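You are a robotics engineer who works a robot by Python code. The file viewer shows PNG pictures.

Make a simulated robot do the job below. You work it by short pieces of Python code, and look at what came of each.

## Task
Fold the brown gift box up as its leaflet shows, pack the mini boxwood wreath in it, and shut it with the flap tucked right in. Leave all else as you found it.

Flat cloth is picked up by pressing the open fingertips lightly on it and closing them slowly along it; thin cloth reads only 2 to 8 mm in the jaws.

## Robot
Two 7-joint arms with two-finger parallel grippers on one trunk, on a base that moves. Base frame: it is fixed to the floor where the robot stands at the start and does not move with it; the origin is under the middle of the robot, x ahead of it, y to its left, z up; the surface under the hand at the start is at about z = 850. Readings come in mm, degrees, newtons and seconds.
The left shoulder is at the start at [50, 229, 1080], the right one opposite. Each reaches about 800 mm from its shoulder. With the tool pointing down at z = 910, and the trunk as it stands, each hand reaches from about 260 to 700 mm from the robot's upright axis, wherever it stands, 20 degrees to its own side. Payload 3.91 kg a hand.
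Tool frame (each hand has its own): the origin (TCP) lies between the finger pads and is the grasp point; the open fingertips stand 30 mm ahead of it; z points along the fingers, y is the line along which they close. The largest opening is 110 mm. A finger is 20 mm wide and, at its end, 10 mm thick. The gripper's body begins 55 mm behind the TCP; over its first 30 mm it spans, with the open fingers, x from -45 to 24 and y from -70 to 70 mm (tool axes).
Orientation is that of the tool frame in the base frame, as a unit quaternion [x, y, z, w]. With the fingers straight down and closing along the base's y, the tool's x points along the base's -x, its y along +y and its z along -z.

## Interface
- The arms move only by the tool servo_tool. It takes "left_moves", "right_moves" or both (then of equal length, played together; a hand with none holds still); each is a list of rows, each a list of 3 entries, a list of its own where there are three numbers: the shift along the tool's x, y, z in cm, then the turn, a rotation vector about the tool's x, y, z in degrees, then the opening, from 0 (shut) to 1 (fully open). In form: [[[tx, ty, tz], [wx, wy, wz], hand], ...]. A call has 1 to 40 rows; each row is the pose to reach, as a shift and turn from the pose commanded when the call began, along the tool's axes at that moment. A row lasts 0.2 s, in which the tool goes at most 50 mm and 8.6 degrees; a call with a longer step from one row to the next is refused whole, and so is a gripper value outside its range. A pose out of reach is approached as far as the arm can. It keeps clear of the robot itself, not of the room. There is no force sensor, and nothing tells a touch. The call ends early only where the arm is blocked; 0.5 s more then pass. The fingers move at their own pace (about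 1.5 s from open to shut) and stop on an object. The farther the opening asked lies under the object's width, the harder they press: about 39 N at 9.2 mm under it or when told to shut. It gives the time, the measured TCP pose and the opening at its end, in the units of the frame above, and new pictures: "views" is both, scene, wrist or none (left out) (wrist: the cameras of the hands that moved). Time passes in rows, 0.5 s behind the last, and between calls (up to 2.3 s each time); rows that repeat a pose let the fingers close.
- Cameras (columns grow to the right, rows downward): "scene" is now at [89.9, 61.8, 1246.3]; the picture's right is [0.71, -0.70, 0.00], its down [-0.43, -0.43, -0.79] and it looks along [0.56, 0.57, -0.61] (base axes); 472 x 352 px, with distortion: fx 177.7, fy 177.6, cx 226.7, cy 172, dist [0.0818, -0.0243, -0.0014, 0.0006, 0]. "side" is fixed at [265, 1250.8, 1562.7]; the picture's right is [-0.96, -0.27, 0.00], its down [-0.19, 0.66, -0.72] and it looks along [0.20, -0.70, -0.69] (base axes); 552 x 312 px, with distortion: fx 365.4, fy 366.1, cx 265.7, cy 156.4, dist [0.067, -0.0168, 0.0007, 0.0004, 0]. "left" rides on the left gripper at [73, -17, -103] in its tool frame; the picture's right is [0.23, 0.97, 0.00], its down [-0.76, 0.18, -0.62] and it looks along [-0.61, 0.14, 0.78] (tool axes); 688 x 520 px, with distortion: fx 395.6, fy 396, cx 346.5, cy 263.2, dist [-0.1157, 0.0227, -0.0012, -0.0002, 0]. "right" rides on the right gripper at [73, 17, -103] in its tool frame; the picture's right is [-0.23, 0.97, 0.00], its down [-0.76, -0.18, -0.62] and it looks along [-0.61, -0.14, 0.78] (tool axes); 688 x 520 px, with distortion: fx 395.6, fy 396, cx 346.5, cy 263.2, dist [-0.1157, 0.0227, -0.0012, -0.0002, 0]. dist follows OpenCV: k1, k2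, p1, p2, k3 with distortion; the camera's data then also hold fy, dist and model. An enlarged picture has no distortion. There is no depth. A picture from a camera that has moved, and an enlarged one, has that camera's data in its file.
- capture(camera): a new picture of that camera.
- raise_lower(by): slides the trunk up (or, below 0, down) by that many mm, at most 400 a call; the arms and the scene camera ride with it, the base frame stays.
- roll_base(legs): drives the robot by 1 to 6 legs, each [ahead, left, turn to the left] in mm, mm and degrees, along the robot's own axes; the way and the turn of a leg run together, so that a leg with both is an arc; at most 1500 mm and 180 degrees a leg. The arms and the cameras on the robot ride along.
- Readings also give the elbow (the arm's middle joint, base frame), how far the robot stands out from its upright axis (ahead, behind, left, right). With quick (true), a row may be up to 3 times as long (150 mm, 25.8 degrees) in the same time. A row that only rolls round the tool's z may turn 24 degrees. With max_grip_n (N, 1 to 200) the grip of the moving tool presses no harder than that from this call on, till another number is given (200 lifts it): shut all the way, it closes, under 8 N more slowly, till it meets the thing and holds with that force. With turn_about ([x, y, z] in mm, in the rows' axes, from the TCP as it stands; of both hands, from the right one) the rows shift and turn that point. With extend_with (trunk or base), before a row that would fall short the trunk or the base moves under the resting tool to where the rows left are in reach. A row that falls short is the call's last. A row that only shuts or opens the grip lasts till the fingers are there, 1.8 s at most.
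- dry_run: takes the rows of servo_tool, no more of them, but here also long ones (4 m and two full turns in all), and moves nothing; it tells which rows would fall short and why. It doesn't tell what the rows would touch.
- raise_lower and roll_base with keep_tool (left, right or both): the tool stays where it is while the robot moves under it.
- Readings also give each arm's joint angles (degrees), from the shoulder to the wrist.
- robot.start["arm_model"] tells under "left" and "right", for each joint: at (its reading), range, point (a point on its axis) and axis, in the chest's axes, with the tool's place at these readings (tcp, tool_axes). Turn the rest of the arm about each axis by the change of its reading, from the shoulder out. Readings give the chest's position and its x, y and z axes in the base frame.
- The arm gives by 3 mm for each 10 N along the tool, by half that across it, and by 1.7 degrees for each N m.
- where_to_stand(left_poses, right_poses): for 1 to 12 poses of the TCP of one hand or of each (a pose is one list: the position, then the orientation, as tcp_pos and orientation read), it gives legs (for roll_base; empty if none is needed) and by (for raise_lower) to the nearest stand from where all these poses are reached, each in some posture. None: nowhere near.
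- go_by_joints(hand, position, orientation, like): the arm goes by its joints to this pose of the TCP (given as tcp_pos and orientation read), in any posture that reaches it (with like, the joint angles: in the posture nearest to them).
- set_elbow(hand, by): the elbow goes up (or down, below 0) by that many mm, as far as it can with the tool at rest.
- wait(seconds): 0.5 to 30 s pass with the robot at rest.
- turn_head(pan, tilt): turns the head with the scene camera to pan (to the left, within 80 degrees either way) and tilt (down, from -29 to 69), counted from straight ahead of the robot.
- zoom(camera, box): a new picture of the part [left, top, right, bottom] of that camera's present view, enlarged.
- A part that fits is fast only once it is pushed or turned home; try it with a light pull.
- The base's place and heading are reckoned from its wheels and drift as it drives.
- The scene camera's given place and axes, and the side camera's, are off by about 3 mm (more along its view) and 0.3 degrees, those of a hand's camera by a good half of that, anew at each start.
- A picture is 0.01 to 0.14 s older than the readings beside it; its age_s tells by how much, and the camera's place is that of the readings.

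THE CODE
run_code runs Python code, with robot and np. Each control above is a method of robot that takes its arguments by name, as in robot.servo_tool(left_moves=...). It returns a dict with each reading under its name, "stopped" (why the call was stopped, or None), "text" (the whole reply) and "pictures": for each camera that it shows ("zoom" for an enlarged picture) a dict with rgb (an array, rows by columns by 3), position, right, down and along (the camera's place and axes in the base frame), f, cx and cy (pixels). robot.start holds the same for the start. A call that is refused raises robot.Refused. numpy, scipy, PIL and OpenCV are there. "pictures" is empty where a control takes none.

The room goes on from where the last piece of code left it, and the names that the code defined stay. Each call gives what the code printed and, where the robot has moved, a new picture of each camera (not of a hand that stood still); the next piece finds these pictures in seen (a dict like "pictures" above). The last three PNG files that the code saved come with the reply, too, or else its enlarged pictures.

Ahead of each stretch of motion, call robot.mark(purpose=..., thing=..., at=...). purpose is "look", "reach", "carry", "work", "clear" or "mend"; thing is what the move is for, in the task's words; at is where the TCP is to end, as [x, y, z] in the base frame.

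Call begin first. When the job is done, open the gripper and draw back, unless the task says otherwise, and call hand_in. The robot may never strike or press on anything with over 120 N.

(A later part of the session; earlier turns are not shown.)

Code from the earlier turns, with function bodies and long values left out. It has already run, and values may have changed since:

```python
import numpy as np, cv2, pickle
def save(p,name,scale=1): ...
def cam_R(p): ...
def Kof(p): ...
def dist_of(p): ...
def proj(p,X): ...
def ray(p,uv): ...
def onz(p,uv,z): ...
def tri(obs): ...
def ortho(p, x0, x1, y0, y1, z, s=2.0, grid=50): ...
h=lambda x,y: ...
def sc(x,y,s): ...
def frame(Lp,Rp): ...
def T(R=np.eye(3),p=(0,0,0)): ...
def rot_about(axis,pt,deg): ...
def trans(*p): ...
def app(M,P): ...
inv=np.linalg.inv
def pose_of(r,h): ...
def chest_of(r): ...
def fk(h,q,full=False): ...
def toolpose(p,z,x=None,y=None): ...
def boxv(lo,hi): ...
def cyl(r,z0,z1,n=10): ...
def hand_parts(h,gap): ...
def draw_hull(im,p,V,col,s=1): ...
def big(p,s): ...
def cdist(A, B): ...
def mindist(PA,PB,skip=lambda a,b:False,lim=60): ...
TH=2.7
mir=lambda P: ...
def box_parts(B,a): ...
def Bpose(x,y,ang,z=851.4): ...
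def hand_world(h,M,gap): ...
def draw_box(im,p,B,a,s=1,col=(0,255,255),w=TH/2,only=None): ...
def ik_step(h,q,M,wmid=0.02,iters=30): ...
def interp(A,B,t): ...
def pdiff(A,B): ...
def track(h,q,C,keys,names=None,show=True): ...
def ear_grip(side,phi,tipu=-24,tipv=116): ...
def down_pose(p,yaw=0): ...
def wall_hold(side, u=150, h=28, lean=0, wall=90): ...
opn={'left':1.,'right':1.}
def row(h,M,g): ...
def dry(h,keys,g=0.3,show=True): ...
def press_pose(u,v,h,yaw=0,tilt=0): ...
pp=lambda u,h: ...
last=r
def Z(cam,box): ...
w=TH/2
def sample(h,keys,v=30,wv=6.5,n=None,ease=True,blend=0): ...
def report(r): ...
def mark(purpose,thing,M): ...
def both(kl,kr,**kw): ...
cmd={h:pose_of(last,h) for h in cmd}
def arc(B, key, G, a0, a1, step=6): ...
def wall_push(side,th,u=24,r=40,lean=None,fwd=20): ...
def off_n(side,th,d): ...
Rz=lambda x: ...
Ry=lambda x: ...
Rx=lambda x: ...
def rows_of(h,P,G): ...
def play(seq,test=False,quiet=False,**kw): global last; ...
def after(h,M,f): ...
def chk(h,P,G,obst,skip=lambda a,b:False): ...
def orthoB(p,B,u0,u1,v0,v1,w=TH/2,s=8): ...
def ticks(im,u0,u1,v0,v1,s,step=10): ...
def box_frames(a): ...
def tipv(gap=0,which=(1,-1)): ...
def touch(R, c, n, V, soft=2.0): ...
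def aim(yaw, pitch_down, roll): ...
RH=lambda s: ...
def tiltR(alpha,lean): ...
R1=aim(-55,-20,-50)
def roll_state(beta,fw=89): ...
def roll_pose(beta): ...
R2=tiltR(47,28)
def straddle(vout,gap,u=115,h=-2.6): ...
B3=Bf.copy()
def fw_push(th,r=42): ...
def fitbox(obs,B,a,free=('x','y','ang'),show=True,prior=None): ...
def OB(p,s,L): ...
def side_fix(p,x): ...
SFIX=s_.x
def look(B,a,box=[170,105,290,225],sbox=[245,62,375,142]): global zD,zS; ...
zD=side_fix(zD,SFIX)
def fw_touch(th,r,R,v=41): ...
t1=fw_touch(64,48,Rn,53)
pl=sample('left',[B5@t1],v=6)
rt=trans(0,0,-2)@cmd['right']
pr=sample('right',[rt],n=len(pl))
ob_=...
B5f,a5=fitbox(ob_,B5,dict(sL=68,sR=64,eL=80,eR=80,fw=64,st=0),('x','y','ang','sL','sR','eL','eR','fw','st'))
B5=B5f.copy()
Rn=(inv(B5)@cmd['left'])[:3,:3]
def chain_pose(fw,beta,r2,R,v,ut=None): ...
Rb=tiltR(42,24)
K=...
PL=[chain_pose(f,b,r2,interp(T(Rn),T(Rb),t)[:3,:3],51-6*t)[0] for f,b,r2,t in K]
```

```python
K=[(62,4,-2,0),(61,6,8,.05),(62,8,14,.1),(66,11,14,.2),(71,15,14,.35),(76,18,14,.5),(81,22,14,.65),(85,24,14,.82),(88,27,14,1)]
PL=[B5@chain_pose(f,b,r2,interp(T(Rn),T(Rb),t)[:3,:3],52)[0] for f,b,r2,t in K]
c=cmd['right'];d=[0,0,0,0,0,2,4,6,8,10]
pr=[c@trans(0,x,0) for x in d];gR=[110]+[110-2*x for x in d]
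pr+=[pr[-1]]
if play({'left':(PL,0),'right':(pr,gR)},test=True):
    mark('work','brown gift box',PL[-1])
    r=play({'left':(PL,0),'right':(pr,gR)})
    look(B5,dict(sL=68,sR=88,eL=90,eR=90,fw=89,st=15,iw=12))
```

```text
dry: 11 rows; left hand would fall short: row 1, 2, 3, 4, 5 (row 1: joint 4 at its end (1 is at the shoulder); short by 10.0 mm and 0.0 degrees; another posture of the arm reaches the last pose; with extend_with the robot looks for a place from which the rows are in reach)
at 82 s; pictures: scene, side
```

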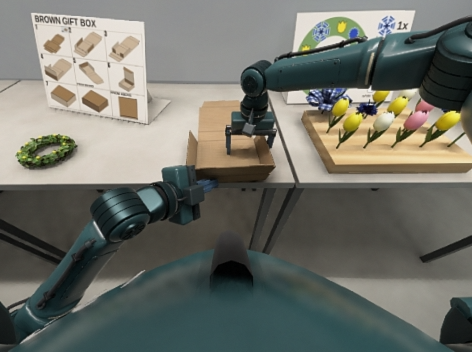

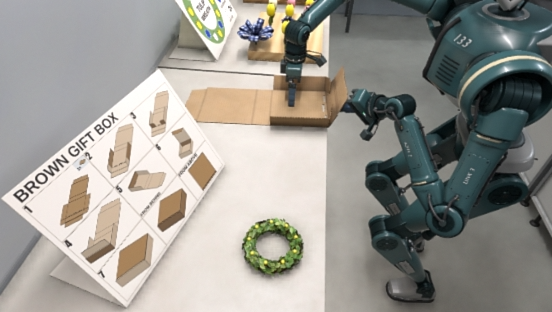

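```python
sh=app(chest_of(last),(50,229,0))[0]
wd=lambda M:np.linalg.norm(app(M,(0,0,-190))[0]-sh)
print(wd(cmd['left']))
Rb=tiltR(36,30)
K=[(63,3,-4,0,-7),(62,6,5,.0,-14),(62,8,13,.05,-19),(66,11,14,.15,-19),(71,15,14,.3,-17),(76,18,14,.48,-14),(81,22,14,.65,-10),(85,24,14,.82,-5),(88,27,14,1,0)]
PL=[B5@chain_pose(f,b,r2,Rz(y)[:3,:3]@interp(T(Rn),T(Rb),t)[:3,:3],52)[0] for f,b,r2,t,y in K]
print([round(wd(M)) for M in PL],[round(pdiff(a,b)[1],1) for a,b in zip([cmd['left']]+PL,PL)])
print([mindist({k:v for k,v in hand_world('left',M,0).items() if k!='f+tip'},box_parts(B5,dict(fw=f,st=b*.56,iw=b*.44,sL=68,eL=85))) for (f,b,r2,t,y),M in zip(K,PL)])
play({'left':(PL,0),'right':(pr,gR)},test=True)
```

```text
222.02621447287783
[225, 231, 238, 241, 244, 246, 250, 253, 259] [np.float64(7.0), np.float64(7.0), np.float64(4.9), np.float64(1.7), np.float64(3.6), np.float64(4.7), np.float64(5.4), np.float64(6.3), np.float64(6.4)]
[(np.float64(0.6), 'f+base', 'iw'), (np.float64(0.0), 'f+base', 'iw'), (np.float64(0.0), 'f+base', 'iw'), (np.float64(0.0), 'f+base', 'iw'), (np.float64(2.4), 'f+base', 'iw'), (np.float64(4.4), 'f-tip', 'iw'), (np.float64(3.8), 'f-tip', 'iw'), (np.float64(3.5), 'f-tip', 'iw'), (np.float64(3.2), 'f-tip', 'iw')]
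dry: 11 rows; every row is in reach
at 82 s; pictures: scene, side
```

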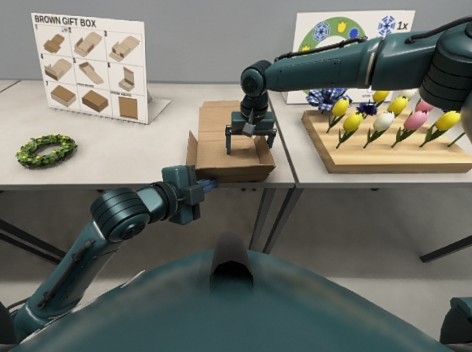

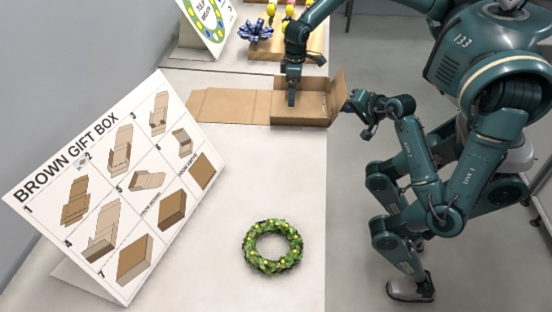

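```python
K=[(63,3,-4,0,-7),(62,6,5,.0,-11.5),(62,8,13,.05,-14.5),(66,11,14,.15,-14),(71,15,14,.3,-13),(76,18,14,.48,-11),(81,22,14,.65,-8),(85,24,14,.82,-4),(88,27,14,1,0)]
PL=[B5@chain_pose(f,b,r2,Rz(y)[:3,:3]@interp(T(Rn),T(Rb),t)[:3,:3],52)[0] for f,b,r2,t,y in K]
print([round(wd(M)) for M in PL])
if play({'left':(PL,0),'right':(pr,gR)},test=True):
    mark('work','brown gift box',PL[-1])
    r=play({'left':(PL,0),'right':(pr,gR)})
    look(B5,dict(sL=68,sR=88,eL=90,eR=90,fw=89,st=15,iw=12))
```

```text
[225, 226, 227, 230, 235, 241, 247, 252, 259]
dry: 11 rows; every row is in reach
left tcp [314.4 319.5 943.9] off [ 2.5  1.3 -0.7] ang 0.3 gap 0.0 q [  35   20  -36  136   36 -100  -32] el [108 571 852]
right tcp [463.2 236.3 882.9] off [ 1.1 -1.7  6.3] ang 0.8 gap 90.8 q [ 105   13 -117   73  112  -72   53] el [ 312  -13 1156]
t 84.6 chest z 1085.5 stopped None
at 85 s; pictures: scene, right, left, side, a.png, b.png
```

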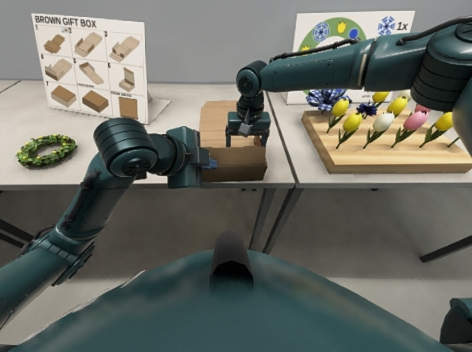

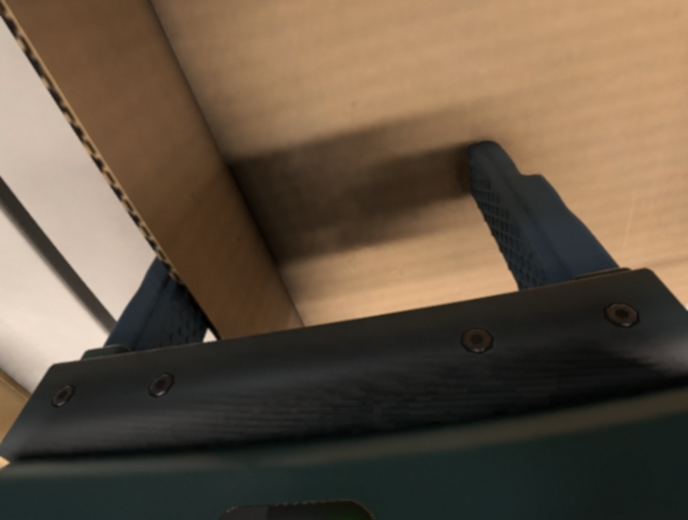

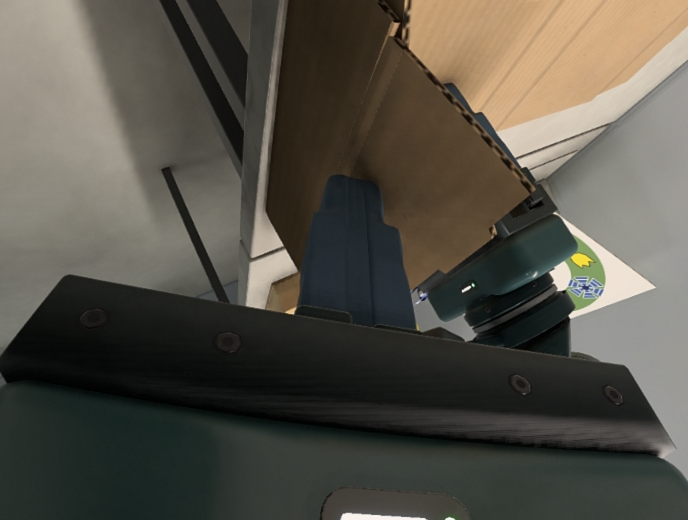

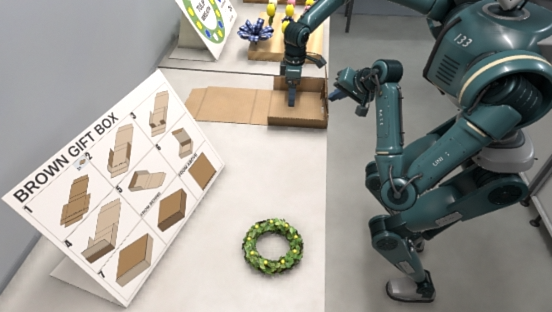

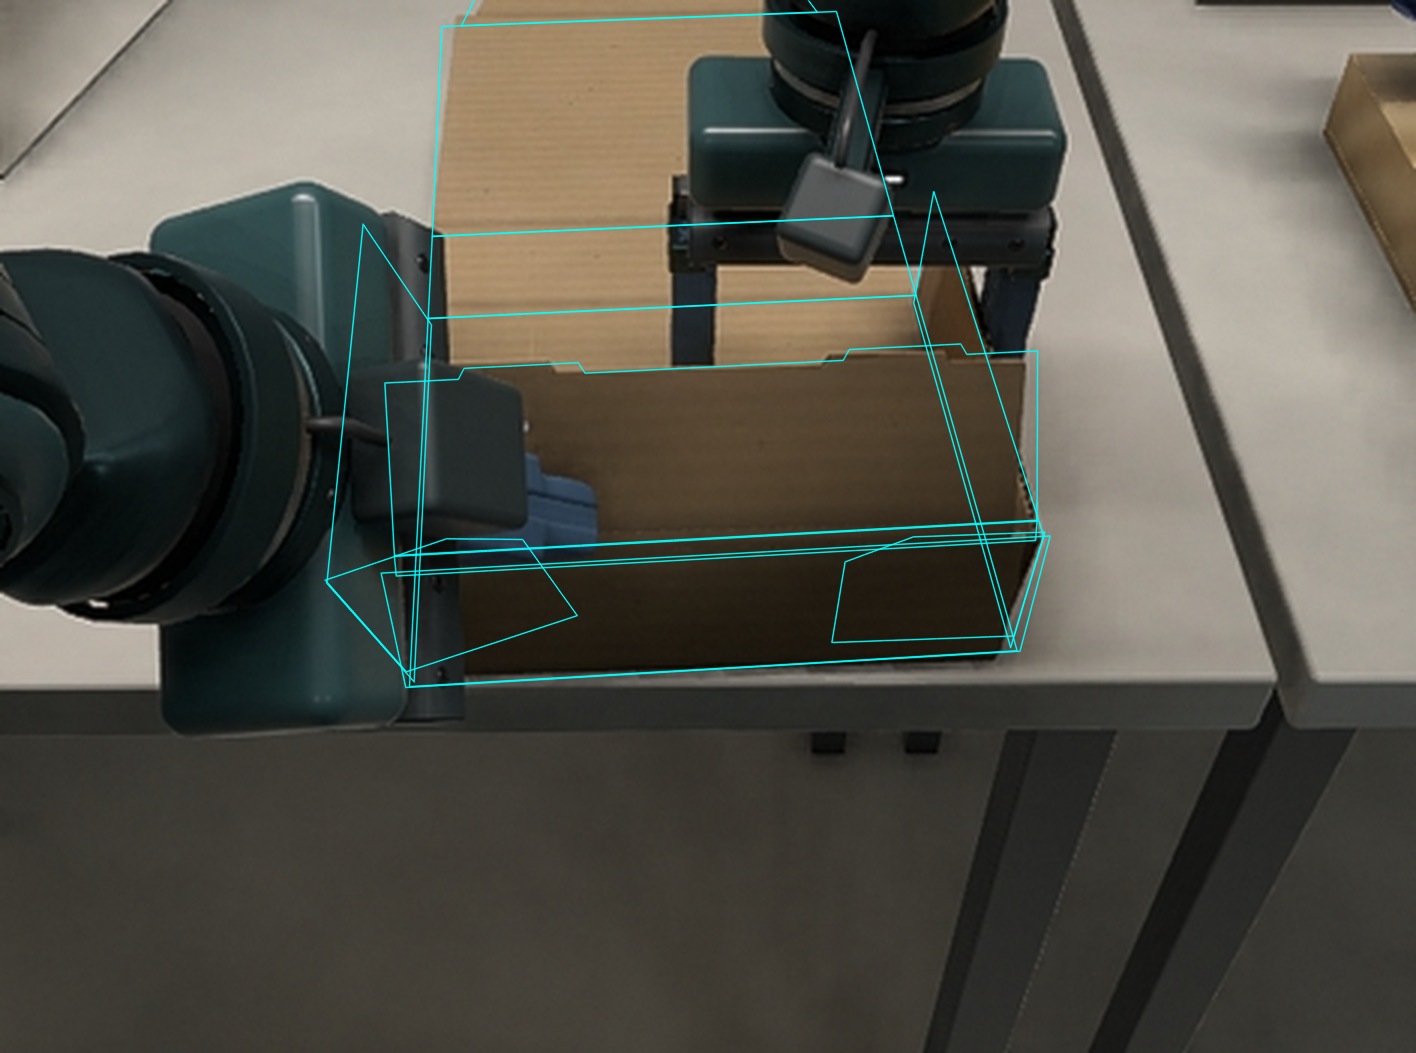

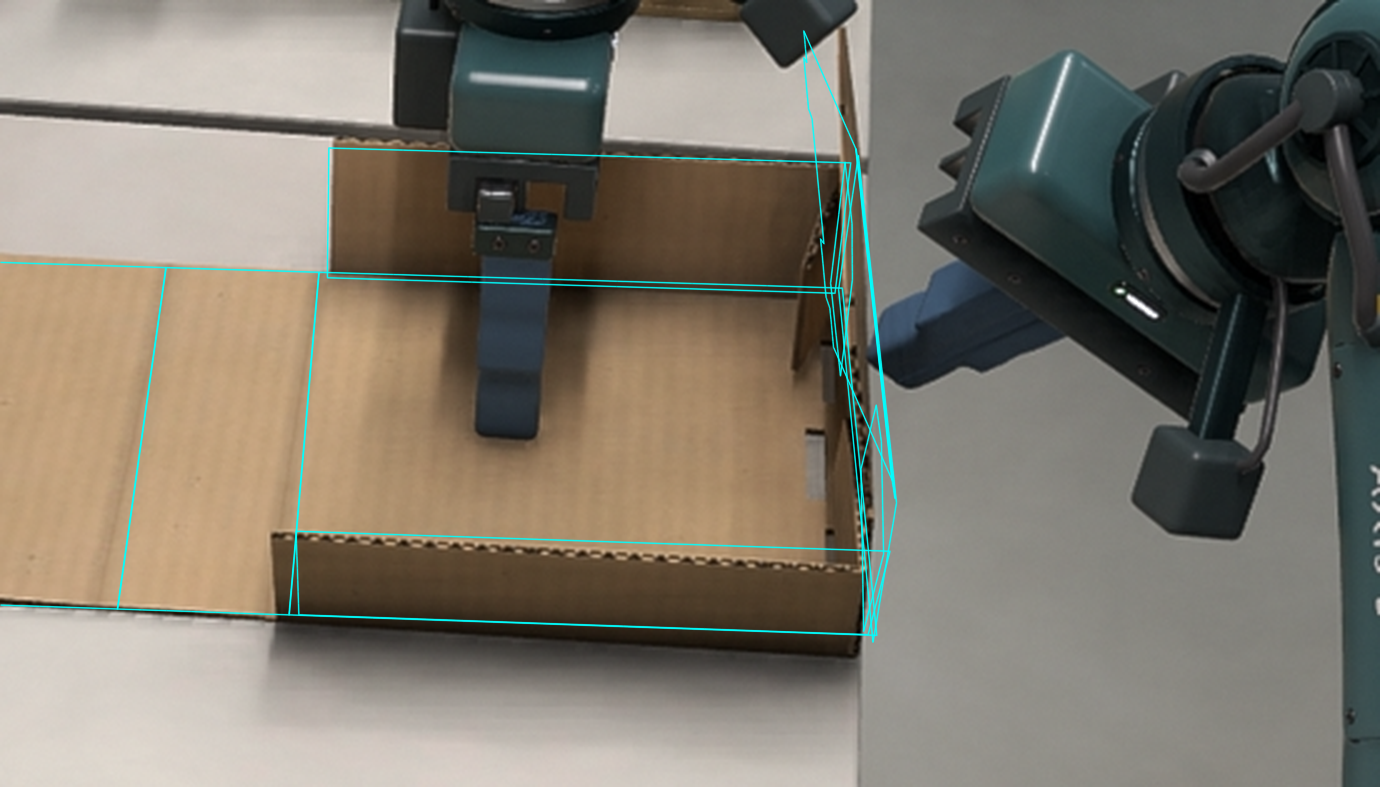

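```python
ob_=OB(zS,3,[((1026,361),'iw',(-110.4,-90.5,0)),((456,18),'lid',(409,96.5,w)),((996,657),'fw',(0,-97,-w)),((552,365),'iw',(-113.4,37.5,0)),((830,357),'iw',(-113.4,-37.5,0))])+OB(zD,2.5,[((273,535),'sL',(180,147.3,0)),((860,568),'sL',(3,147.3,0)),((333,139),'sR',(180,-147.3,0)),((838,163),'sR',(3,-147.3,0)),((843,27),'iw',(-110.4,-90.5,0)),((795,370),'eR',(-56.2,-99.5,0)),((856,657),'fw',(0,97,0)),((805,429),'base',(14.2,-19,w)),((807,500),'base',(14.2,19,w))])
B6,a6=fitbox(ob_,B5,dict(sL=68,sR=85,eL=90,eR=95,fw=90,st=12,iw=0),('x','y','ang','sL','sR','eR','st'))
zz=side_fix(Z('side',[300,66,345,130]),SFIX);im=big(zz,2.5);save(im,'a.png');draw_box(im,zz,B6,a6,2.5,w=0);save(im,'b.png')
zl2=Z('left',[250,0,560,240]);im=big(zl2,2);draw_box(im,zl2,B6,a6,2,w=0,only=['fw','st','iw','eL']);save(im,'c.png')
```

```text
{'x': 346.0, 'y': 274.1, 'ang': 10.8, 'sL': 68.3, 'sR': 82.6, 'eR': 104.1, 'st': 12.2} res mm [1.1 0.3 0.2 0.7 0.8 1.1 0.8 1.8 3.2 1.3 0.8 0.7 0.8 1.4]
at 85 s; pictures: a.png, b.png, c.png
```

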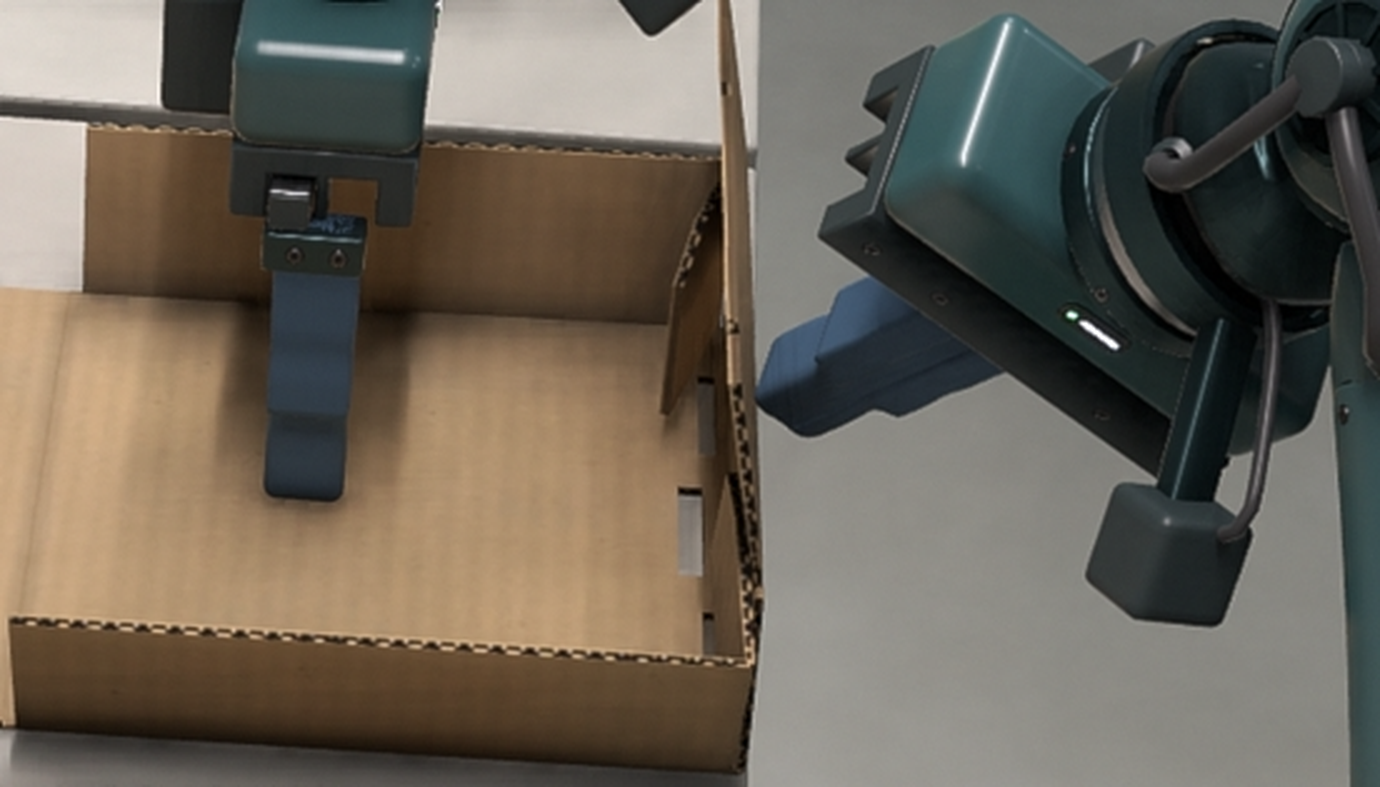

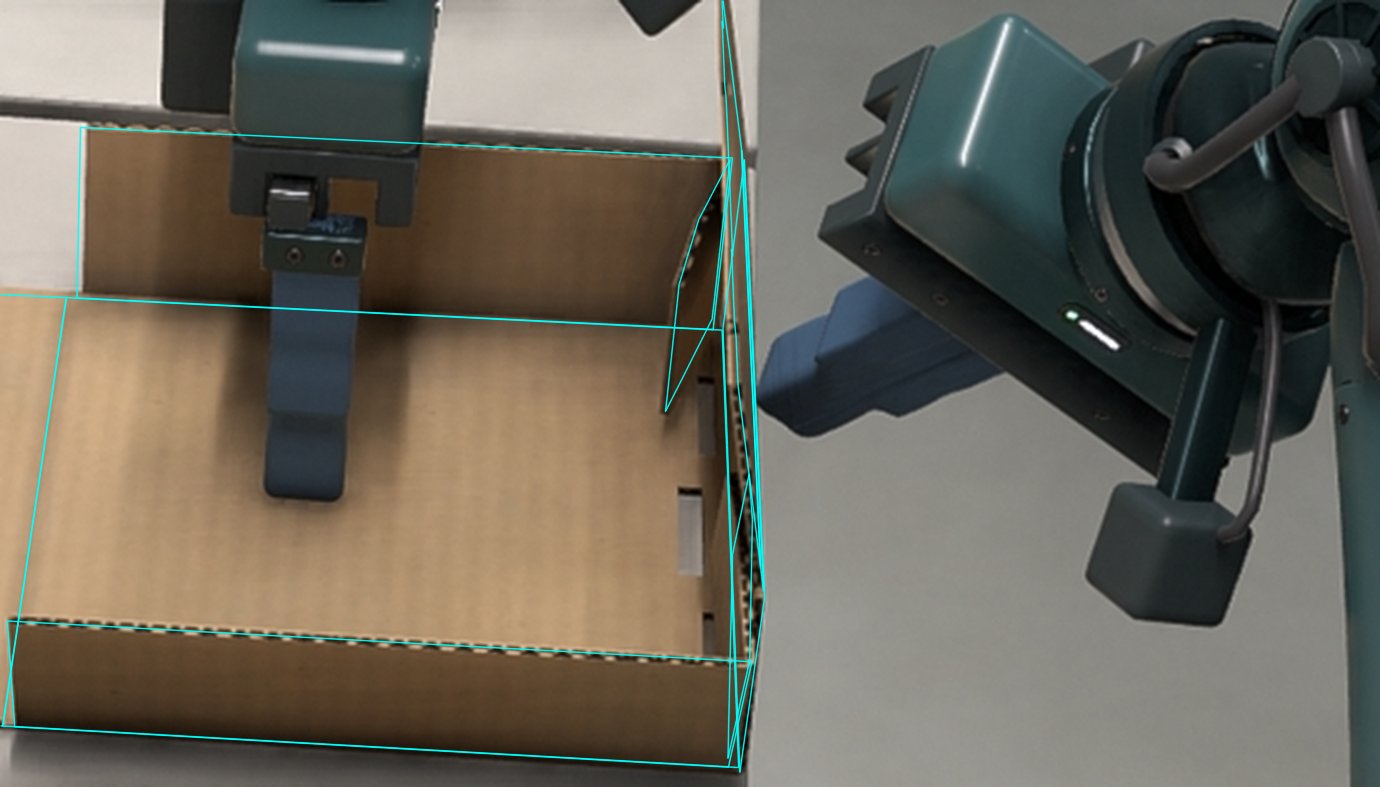

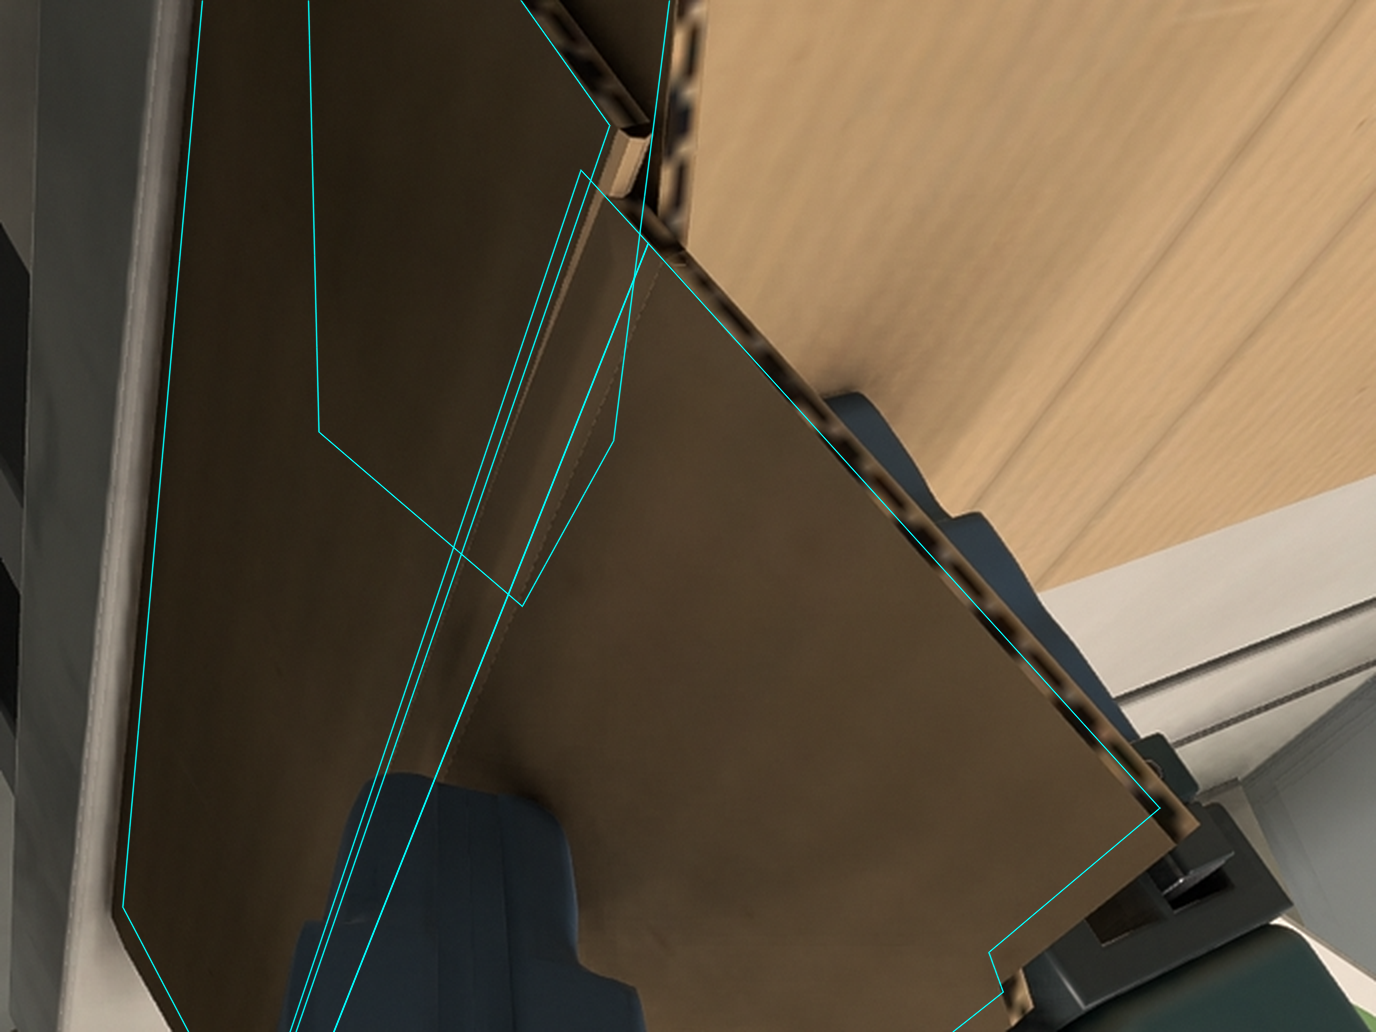

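```python
pL=robot.capture(camera='left')['pictures']['left']
im=big(pL,2);draw_box(im,pL,B6,a6,2,w=-TH/2);save(im,'a.png')
zl3=Z('left',[330,0,470,90]);save(zl3,'b.png',2)
zr3=Z('right',[0,0,340,340]);im=big(zr3,2);draw_box(im,zr3,B6,a6,2);save(im,'c.png')
ob2=OB(zl2,2,[((619,128),'fw',(-54.3,97.4,-w)),((1176,843),'iw',(-110.4,90.5,-w)),((1199,824),'iw',(-110.4,90.5,w)),((113,915),'fw',(0,-97,-w)),((1003,985),'iw',(-110.4,70.5,-w))])
B6,a6=fitbox(ob_+ob2,B6,a6,('x','y','ang','sL','sR','eR','st','fw'))
Bl,al=fitbox(ob2,B6,a6,('x','y','z'))
```

```text
{'x': 345.8, 'y': 274.1, 'ang': 10.8, 'sL': 68.3, 'sR': 82.6, 'eR': 104.2, 'st': 6.1, 'fw': 93.3} res mm [0.7 0.1 0.3 0.2 0.4 1.  0.8 1.7 3.4 1.1 0.8 0.7 0.7 1.3 0.9 2.  1.9 1.2
 2.2]
{'x': 343.7, 'y': 275.6, 'z': 853.4} res mm [1.1 0.2 0.1 0.5 0.6]
at 85 s; pictures: a.png, b.png, c.png
```

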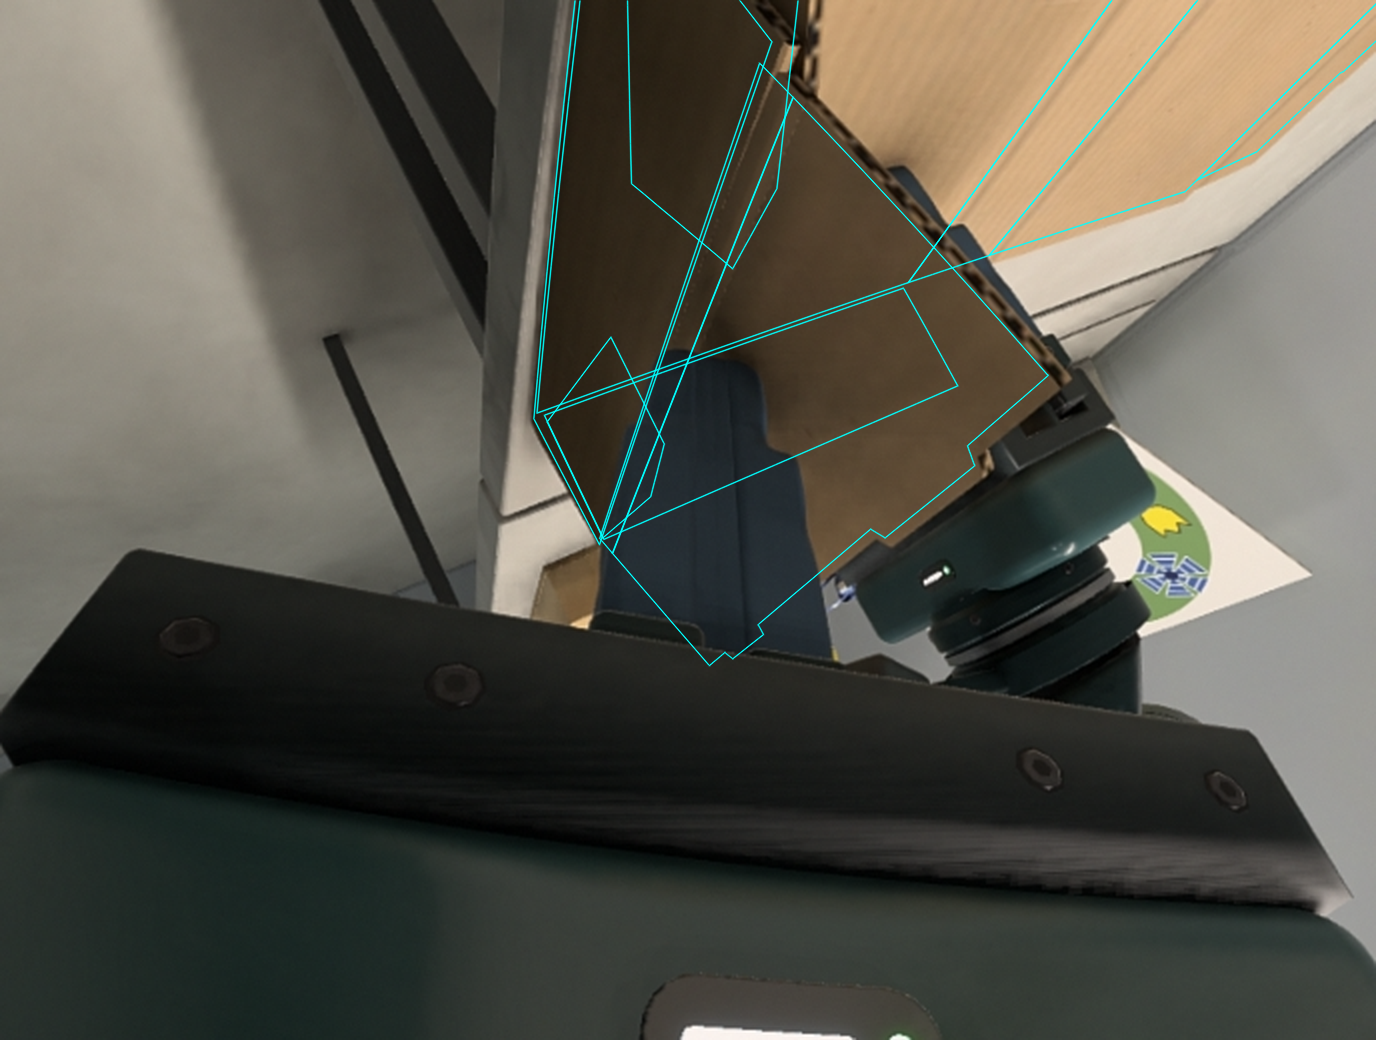

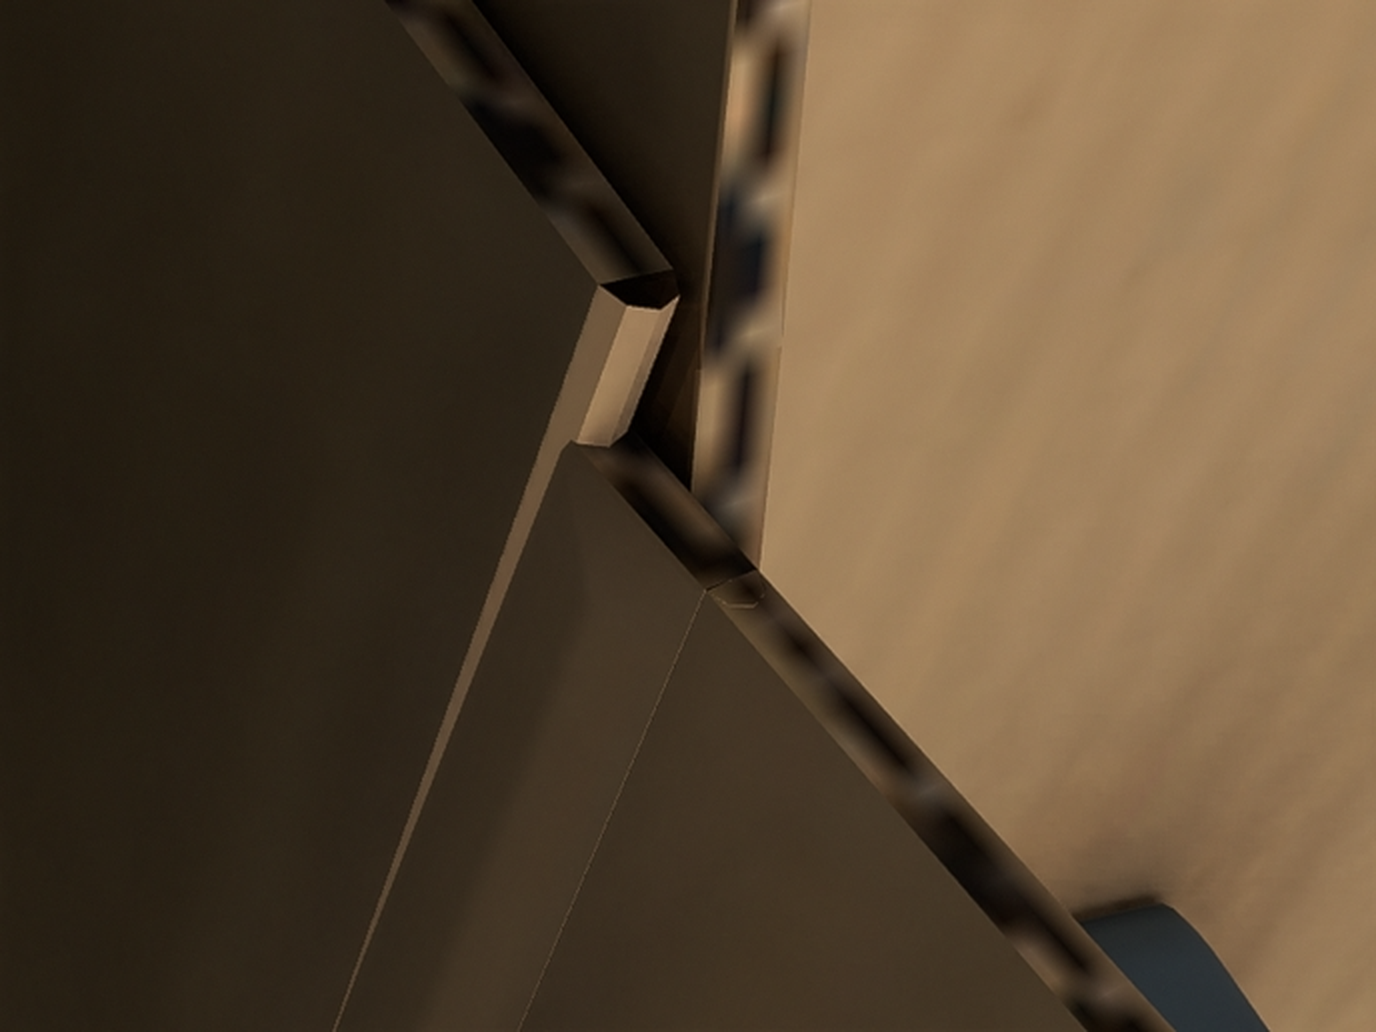

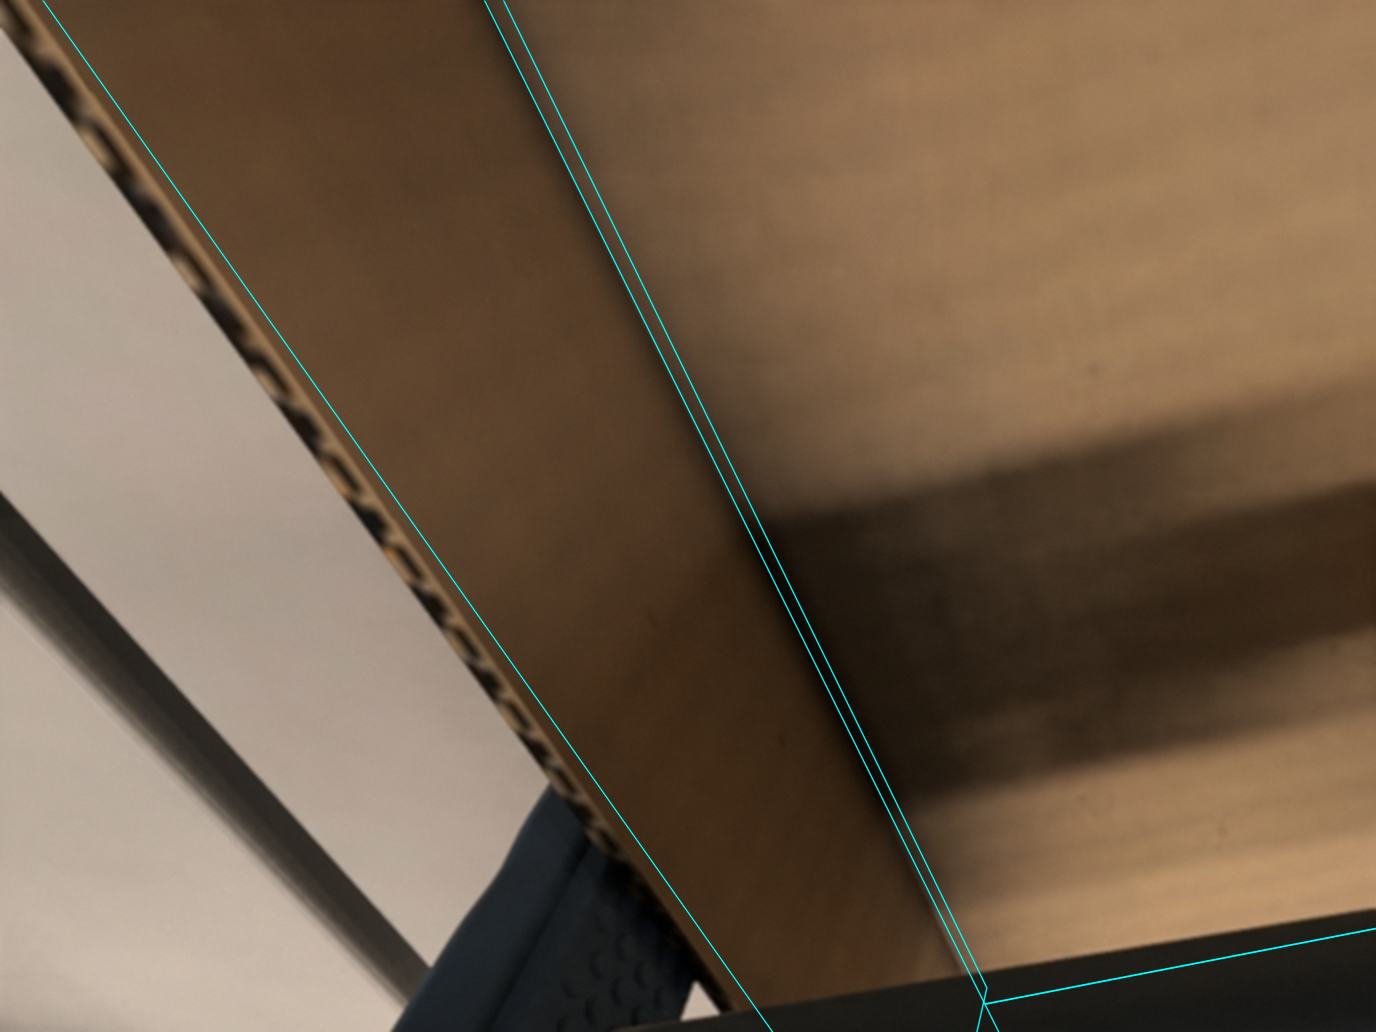

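```python
Mm=pose_of(last,'left')
print('left pad tip in box (camera fit)',app(inv(Bl)@Mm,(0,0,30)).round(1),' cmd in B6',app(inv(B6)@cmd['left'],(0,0,30)).round(1))
Fc=box_frames(al)['iw'];W_=app(inv(Bl@Fc)@Mm,tipv(0,(1,)));i=W_[:,2].argmax();print('nearest corner in iw frame',W_[i].round(1))
W_=app(inv(B6@Fc)@cmd['left'],tipv(0,(1,)));i=W_[:,2].argmax();print('cmd',W_[i].round(1))
def split(beta): 
    st=np.interp(beta,[0,8,30,90,180],[0,7,19,50,92]);return dict(st=st,iw=beta-st)
def two_touch(fw,beta,r2,vB,Aspec,zp,R0):
    # far finger on the inner wall; near finger at a free point, or on the left wall's outer face
    F=box_frames(dict(fw=fw,**split(beta)))['iw'];c=app(F,(-59.8-r2,vB,-TH/2))[0];R=R0
    for it in range(25):
        pB=app(touch(R,c,-F[:3,2],tipv(0,(1,))),(0,0,30))[0]
        if Aspec[0]=='free': pA=np.array(Aspec[1],float)
        elif Aspec[0]=='rel': pA=pB+np.array(Aspec[1],float)
        elif Aspec[0]=='wall':
            s,u,hh=Aspec[1];G=box_frames(dict(sL=s))['sL'];pA=app(touch(R,app(G,(u,96+hh,-TH/2))[0],-G[:3,2],tipv(0,(-1,))),(0,0,30))[0]
        else:
            ut,v,hh=Aspec[1];pA=app(touch(R,np.array([ut,v,hh]),np.array([-1.,0,0]),tipv(0,(-1,))),(0,0,30))[0]
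        y=pB-pA;gap=np.linalg.norm(y);y=y/gap;z=np.array(zp,float);z-=y*(z@y);z/=np.linalg.norm(z)
        R=interp(T(R),T(np.c_[np.cross(y,z),y,z]),.6)[:3,:3]
    return T(R,(pA+pB)/2-30*R[:,2]),gap
Rn=(inv(B6)@cmd['left'])[:3,:3];print(Rn.round(2))
KV=[(92,9,19,('rel',(-6,1,-5))),(91,12,25,('rel',(-15,6,-13))),(91,16,30,('rel',(-22,14,-21))),(91,20,33,('rel',(-27,24,-29))),(91,24,34,('rel',(-30,35,-36))),(91,28,34,('rel',(-31,46,-41))),(91,32,34,('rel',(-30,56,-45))),(91,36,34,('rel',(-27,65,-46))),(91,40,34,('rel',(-22,72,-46))),(91,44,34,('rel',(-16,76,-45))),(91,48,34,('rel',(-11,77,-44))),
    (91,50,34,('wall',(68,19,38))),(91,51,34,('wall',(74,19,38))),(91,52,34,('wall',(80,19,38))),(91,53,34,('wall',(85,19,38))),(91,54,34,('wall',(89,19,38)))]
PV=[];GV=[];R_=Rn;prev=inv(B6)@cmd['left']
RHW=hand_world('right',inv(B6)@cmd['right'],85)
for i,(f,b,r2,A) in enumerate(KV):
    zp=Rn[:,2]+(np.array([.42,-.45,-.78])-Rn[:,2])*min(1,i/8)
    M,g=two_touch(f,b,r2,52,A,zp,R_);R_=M[:3,:3];PV.append(M);GV.append(g)
    s=A[1][0] if A[0]=='wall' else 68
    H=hand_world('left',M,g);bp=box_parts(np.eye(4),dict(fw=f,sL=s,eL=100,**split(b)))
    print(i,b,M[:3,3].round(),round(g,1),'step',np.round(pdiff(prev,M),1),'A',app(M,(0,-g/2,30))[0].round(),mindist({k:v for k,v in H.items() if k!='f+tip'},bp),mindist(H,RHW)[0]);prev=M
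```

```text
left pad tip in box (camera fit) [[-4.9 34.2 69.4]]  cmd in B6 [[-9.3 35.2 72.3]]
nearest corner in iw frame [-69.4  43.2  -2.5]
cmd [-71.6  44.1  -7.3]
[[ 0.26  0.81  0.53]
 [ 0.88  0.03 -0.48]
 [-0.4   0.59 -0.7 ]]
0 9 [-23.  58.  94.] 7.9 step [9.  9.7] A [-10.  44.  70.] (np.float64(9.0), 'f-tip', 'iw') 60
1 12 [-26.  62.  97.] 20.7 step [4.9 9.6] A [-19.  51.  67.] (np.float64(9.7), 'f+base', 'iw') 60
2 16 [-26.  66.  97.] 33.5 step [4.8 8.3] A [-23.  60.  64.] (np.float64(11.4), 'f+base', 'iw') 60
3 20 [-25.  72.  96.] 46.3 step [6.  7.1] A [-25.  71.  58.] (np.float64(13.4), 'f+base', 'iw') 60
4 24 [-23.  78.  92.] 58.5 step [7.  6.1] A [-25.  83.  51.] (np.float64(15.2), 'f+base', 'iw') 60
5 28 [-20.  84.  89.] 69.0 step [7.  5.5] A [-23.  94.  45.] (np.float64(14.6), 'f-tip', 'fw') 60
6 32 [-17.  89.  86.] 77.9 step [7.  4.8] A [-19. 105.  39.] (np.float64(12.9), 'f-tip', 'eL') 60
7 36 [-13.  94.  85.] 84.1 step [6.3 5.1] A [-14. 114.  37.] (np.float64(9.7), 'f-tip', 'sL') 60
8 40 [-8. 98. 83.] 88.2 step [6.3 5. ] A [ -7. 122.  36.] (np.float64(11.5), 'f-tip', 'sL') 60
9 44 [ -3. 100.  82.] 89.8 step [5.7 4.6] A [  1. 126.  35.] (np.float64(13.2), 'f-tip', 'sL') 60
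10 48 [  1. 101.  81.] 89.4 step [4.9 3.3] A [  8. 127.  35.] (np.float64(13.4), 'f-tip', 'sL') 60
11 50 [10. 97. 77.] 75.8 step [ 9.7 10.9] A [ 24. 112.  33.] (np.float64(0.0), 'f-tip', 'sL') 60
12 51 [10. 96. 78.] 71.6 step [2.1 0.6] A [ 24. 109.  36.] (np.float64(0.0), 'f-tip', 'sL') 60
13 52 [11. 94. 79.] 67.5 step [1.9 0.4] A [ 25. 105.  38.] (np.float64(0.0), 'f-tip', 'sL') 60
14 53 [12. 93. 79.] 64.2 step [1.5 0.4] A [ 26. 103.  39.] (np.float64(0.0), 'f-tip', 'sL') 60
15 54 [13. 92. 80.] 61.6 step [1.2 0.5] A [ 27. 100.  40.] (np.float64(0.0), 'f-tip', 'sL') 60
at 85 s; pictures: none, as the robot has not moved
```

```python
dlt=B6[:3,:3]@(np.array([-9.3,35.2,72.3])-np.array([-4.5,34.2,69.8]))
cmd['left']=trans(*(-dlt*np.array([0.5,0.5,0.8])))@cmd['left']      # own bookkeeping of the left hand
B6l=trans(*(dlt*np.array([0.5,0.5,0.2])))@B6
print(app(inv(B6l)@cmd['left'],(0,0,30)).round(1),B6l[:3,3].round(1))
KV=[(92,8,15,('rel',(-4,.2,-3))),(91.5,10,21,('rel',(-11,2,-9))),(91,13,27,('rel',(-18,7,-16))),(91,17,31,('rel',(-24,15,-23))),(91,21,33,('rel',(-28,25,-30))),(91,25,34,('rel',(-30,36,-36))),(91,29,34,('rel',(-30,47,-41))),(91,33,34,('rel',(-28,57,-44))),(91,37,34,('rel',(-24,66,-45))),(91,41,34,('rel',(-18,72,-45))),(91,45,34,('rel',(-10,73,-45))),(91,48,34,('rel',(-3,69,-45))),
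    (91,50,34,('wall',(68,17,38))),(91,51,34,('wall',(74,17,38))),(91,52,34,('wall',(80,17,38))),(91,53,34,('wall',(85,17,38))),(91,54,34,('wall',(90,17,38)))]
def build(KV,vB,zfun,B):
    PV=[];GV=[];prev=inv(B)@cmd['left'];R_=prev[:3,:3]
    RHW=hand_world('right',inv(B)@cmd['right'],opn['right']*110)
    for i,(f,b,r2,A) in enumerate(KV):
        M,g=two_touch(f,b,r2,vB(i),A,zfun(i),R_);R_=M[:3,:3];PV.append(B@M);GV.append(g)
        s=A[1][0] if A[0]=='wall' else (68 if b<55 else 87)
        H=hand_world('left',M,g);bp=box_parts(np.eye(4),dict(fw=f,sL=s,eL=92,**split(b)))
        print(i,b,M[:3,3].round(),round(g,1),'step',np.round(pdiff(prev,M),1),'A',app(M,(0,-g/2,30))[0].round(),mindist({k:v for k,v in H.items() if k!='f+tip'},bp),mindist(H,RHW)[0]);prev=M
    return PV,GV
PV,GV=build(KV,lambda i:min(52,45+i),lambda i:Rn[:,2]+(np.array([.42,-.45,-.78])-Rn[:,2])*min(1,i/8),B6l)
c=cmd['right'];d=[0]*13+[1.5,3,3,3]
pr=[c@trans(0,x,0) for x in d];gR=[90]+[90-2*x for x in d[:-1]]
GL=[0]+GV
play({'left':(PV+[PV[-1]],GL),'right':(pr,gR)},test=True)
```

```text
[[-4.5 34.2 69.8]] [343.4 274.1 851.7]
0 8 [-22.  50.  92.] 5.0 step [2.7 4. ] A [-9. 36. 69.] (np.float64(7.9), 'f-tip', 'iw') 60
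1 10 [-25.  53.  95.] 14.4 step [4.4 6.2] A [-15.  39.  68.] (np.float64(9.5), 'f+base', 'iw') 60
2 13 [-26.  57.  97.] 25.1 step [5.1 8.5] A [-21.  47.  66.] (np.float64(10.3), 'f+base', 'iw') 60
3 17 [-26.  63.  97.] 36.5 step [5.8 8.3] A [-24.  57.  63.] (np.float64(11.8), 'f+base', 'iw') 60
4 21 [-24.  70.  95.] 48.1 step [7.1 7.6] A [-25.  69.  57.] (np.float64(13.6), 'f+base', 'iw') 60
5 25 [-22.  77.  92.] 59.1 step [7.8 6.7] A [-24.  82.  51.] (np.float64(15.4), 'f+base', 'iw') 60
6 29 [-19.  83.  89.] 69.2 step [8.3 5.9] A [-21.  94.  44.] (np.float64(12.8), 'f-tip', 'fw') 60
7 33 [-15.  90.  86.] 77.3 step [7.8 5.4] A [-17. 106.  40.] (np.float64(10.1), 'f-tip', 'eL') 60
8 37 [-11.  95.  85.] 83.4 step [6.7 5.5] A [-11. 115.  38.] (np.float64(7.3), 'f-tip', 'sL') 60
9 41 [-6. 98. 83.] 86.8 step [6.3 5.3] A [ -2. 122.  36.] (np.float64(9.9), 'f-tip', 'sL') 60
10 45 [  0. 100.  81.] 86.3 step [6.6 5.3] A [  8. 123.  35.] (np.float64(9.6), 'f-tip', 'sL') 60
11 48 [ 5. 99. 79.] 82.4 step [5.6 4.8] A [ 17. 119.  33.] (np.float64(6.6), 'f-tip', 'sL') 60
12 50 [ 9. 97. 77.] 75.9 step [4.3 4. ] A [ 22. 112.  33.] (np.float64(0.0), 'f-tip', 'sL') 60
13 51 [10. 96. 79.] 71.8 step [2.1 0.6] A [ 23. 109.  36.] (np.float64(0.0), 'f-tip', 'sL') 60
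14 52 [10. 94. 79.] 67.7 step [1.9 0.3] A [ 24. 106.  38.] (np.float64(0.0), 'f-tip', 'sL') 60
15 53 [11. 93. 80.] 64.4 step [1.5 0.4] A [ 25. 103.  39.] (np.float64(0.0), 'f-tip', 'sL') 60
16 54 [12. 91. 80.] 61.2 step [1.4 0.7] A [ 25. 100.  40.] (np.float64(0.0), 'f-tip', 'sL') 60
dry: 18 rows; every row is in reach
at 85 s; pictures: scene, side
```

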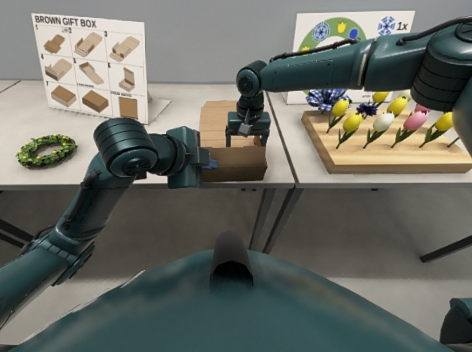

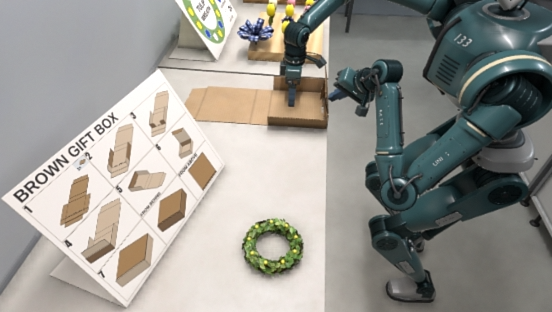

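```python
def qgap(G,g0):
    out=[];p=g0
    for g in G:
        if abs(g-p)>=3.05: p=g
        out.append(p)
    return out
d=[0]*13+[1.6,3.2,3.2,3.2]
pr=[c@trans(0,x,0) for x in d];gR=[90]+[90-2*x for x in d[:-1]]
GL=qgap([0]+GV,0);print(np.round(GL,1))
mark('work','brown gift box',PV[-1])
r=play({'left':(PV+[PV[-1]],GL),'right':(pr,gR)})
a7=dict(sL=88,sR=87,eL=95,eR=95,fw=91,**split(54))
look(B6,a7)
```

```text
[ 0.   5.  14.4 25.1 36.5 48.1 59.1 69.2 77.3 83.4 86.8 86.8 82.4 75.9
 71.8 67.7 64.4 61.2]
left tcp [336.2 368.2 933.2] off [-1.6  2.1  1.7] ang 0.5 gap 62.7 q [  43   41  -39  129   59  -80 -106] el [ 91 668 914]
right tcp [462.7 241.8 882.4] off [1.1 0.6 5.8] ang 0.7 gap 84.3 q [ 106   12 -118   73  113  -71   53] el [ 312   -6 1156]
t 88.5 chest z 1084.3 stopped None
at 89 s; pictures: scene, right, left, side, a.png, b.png
```

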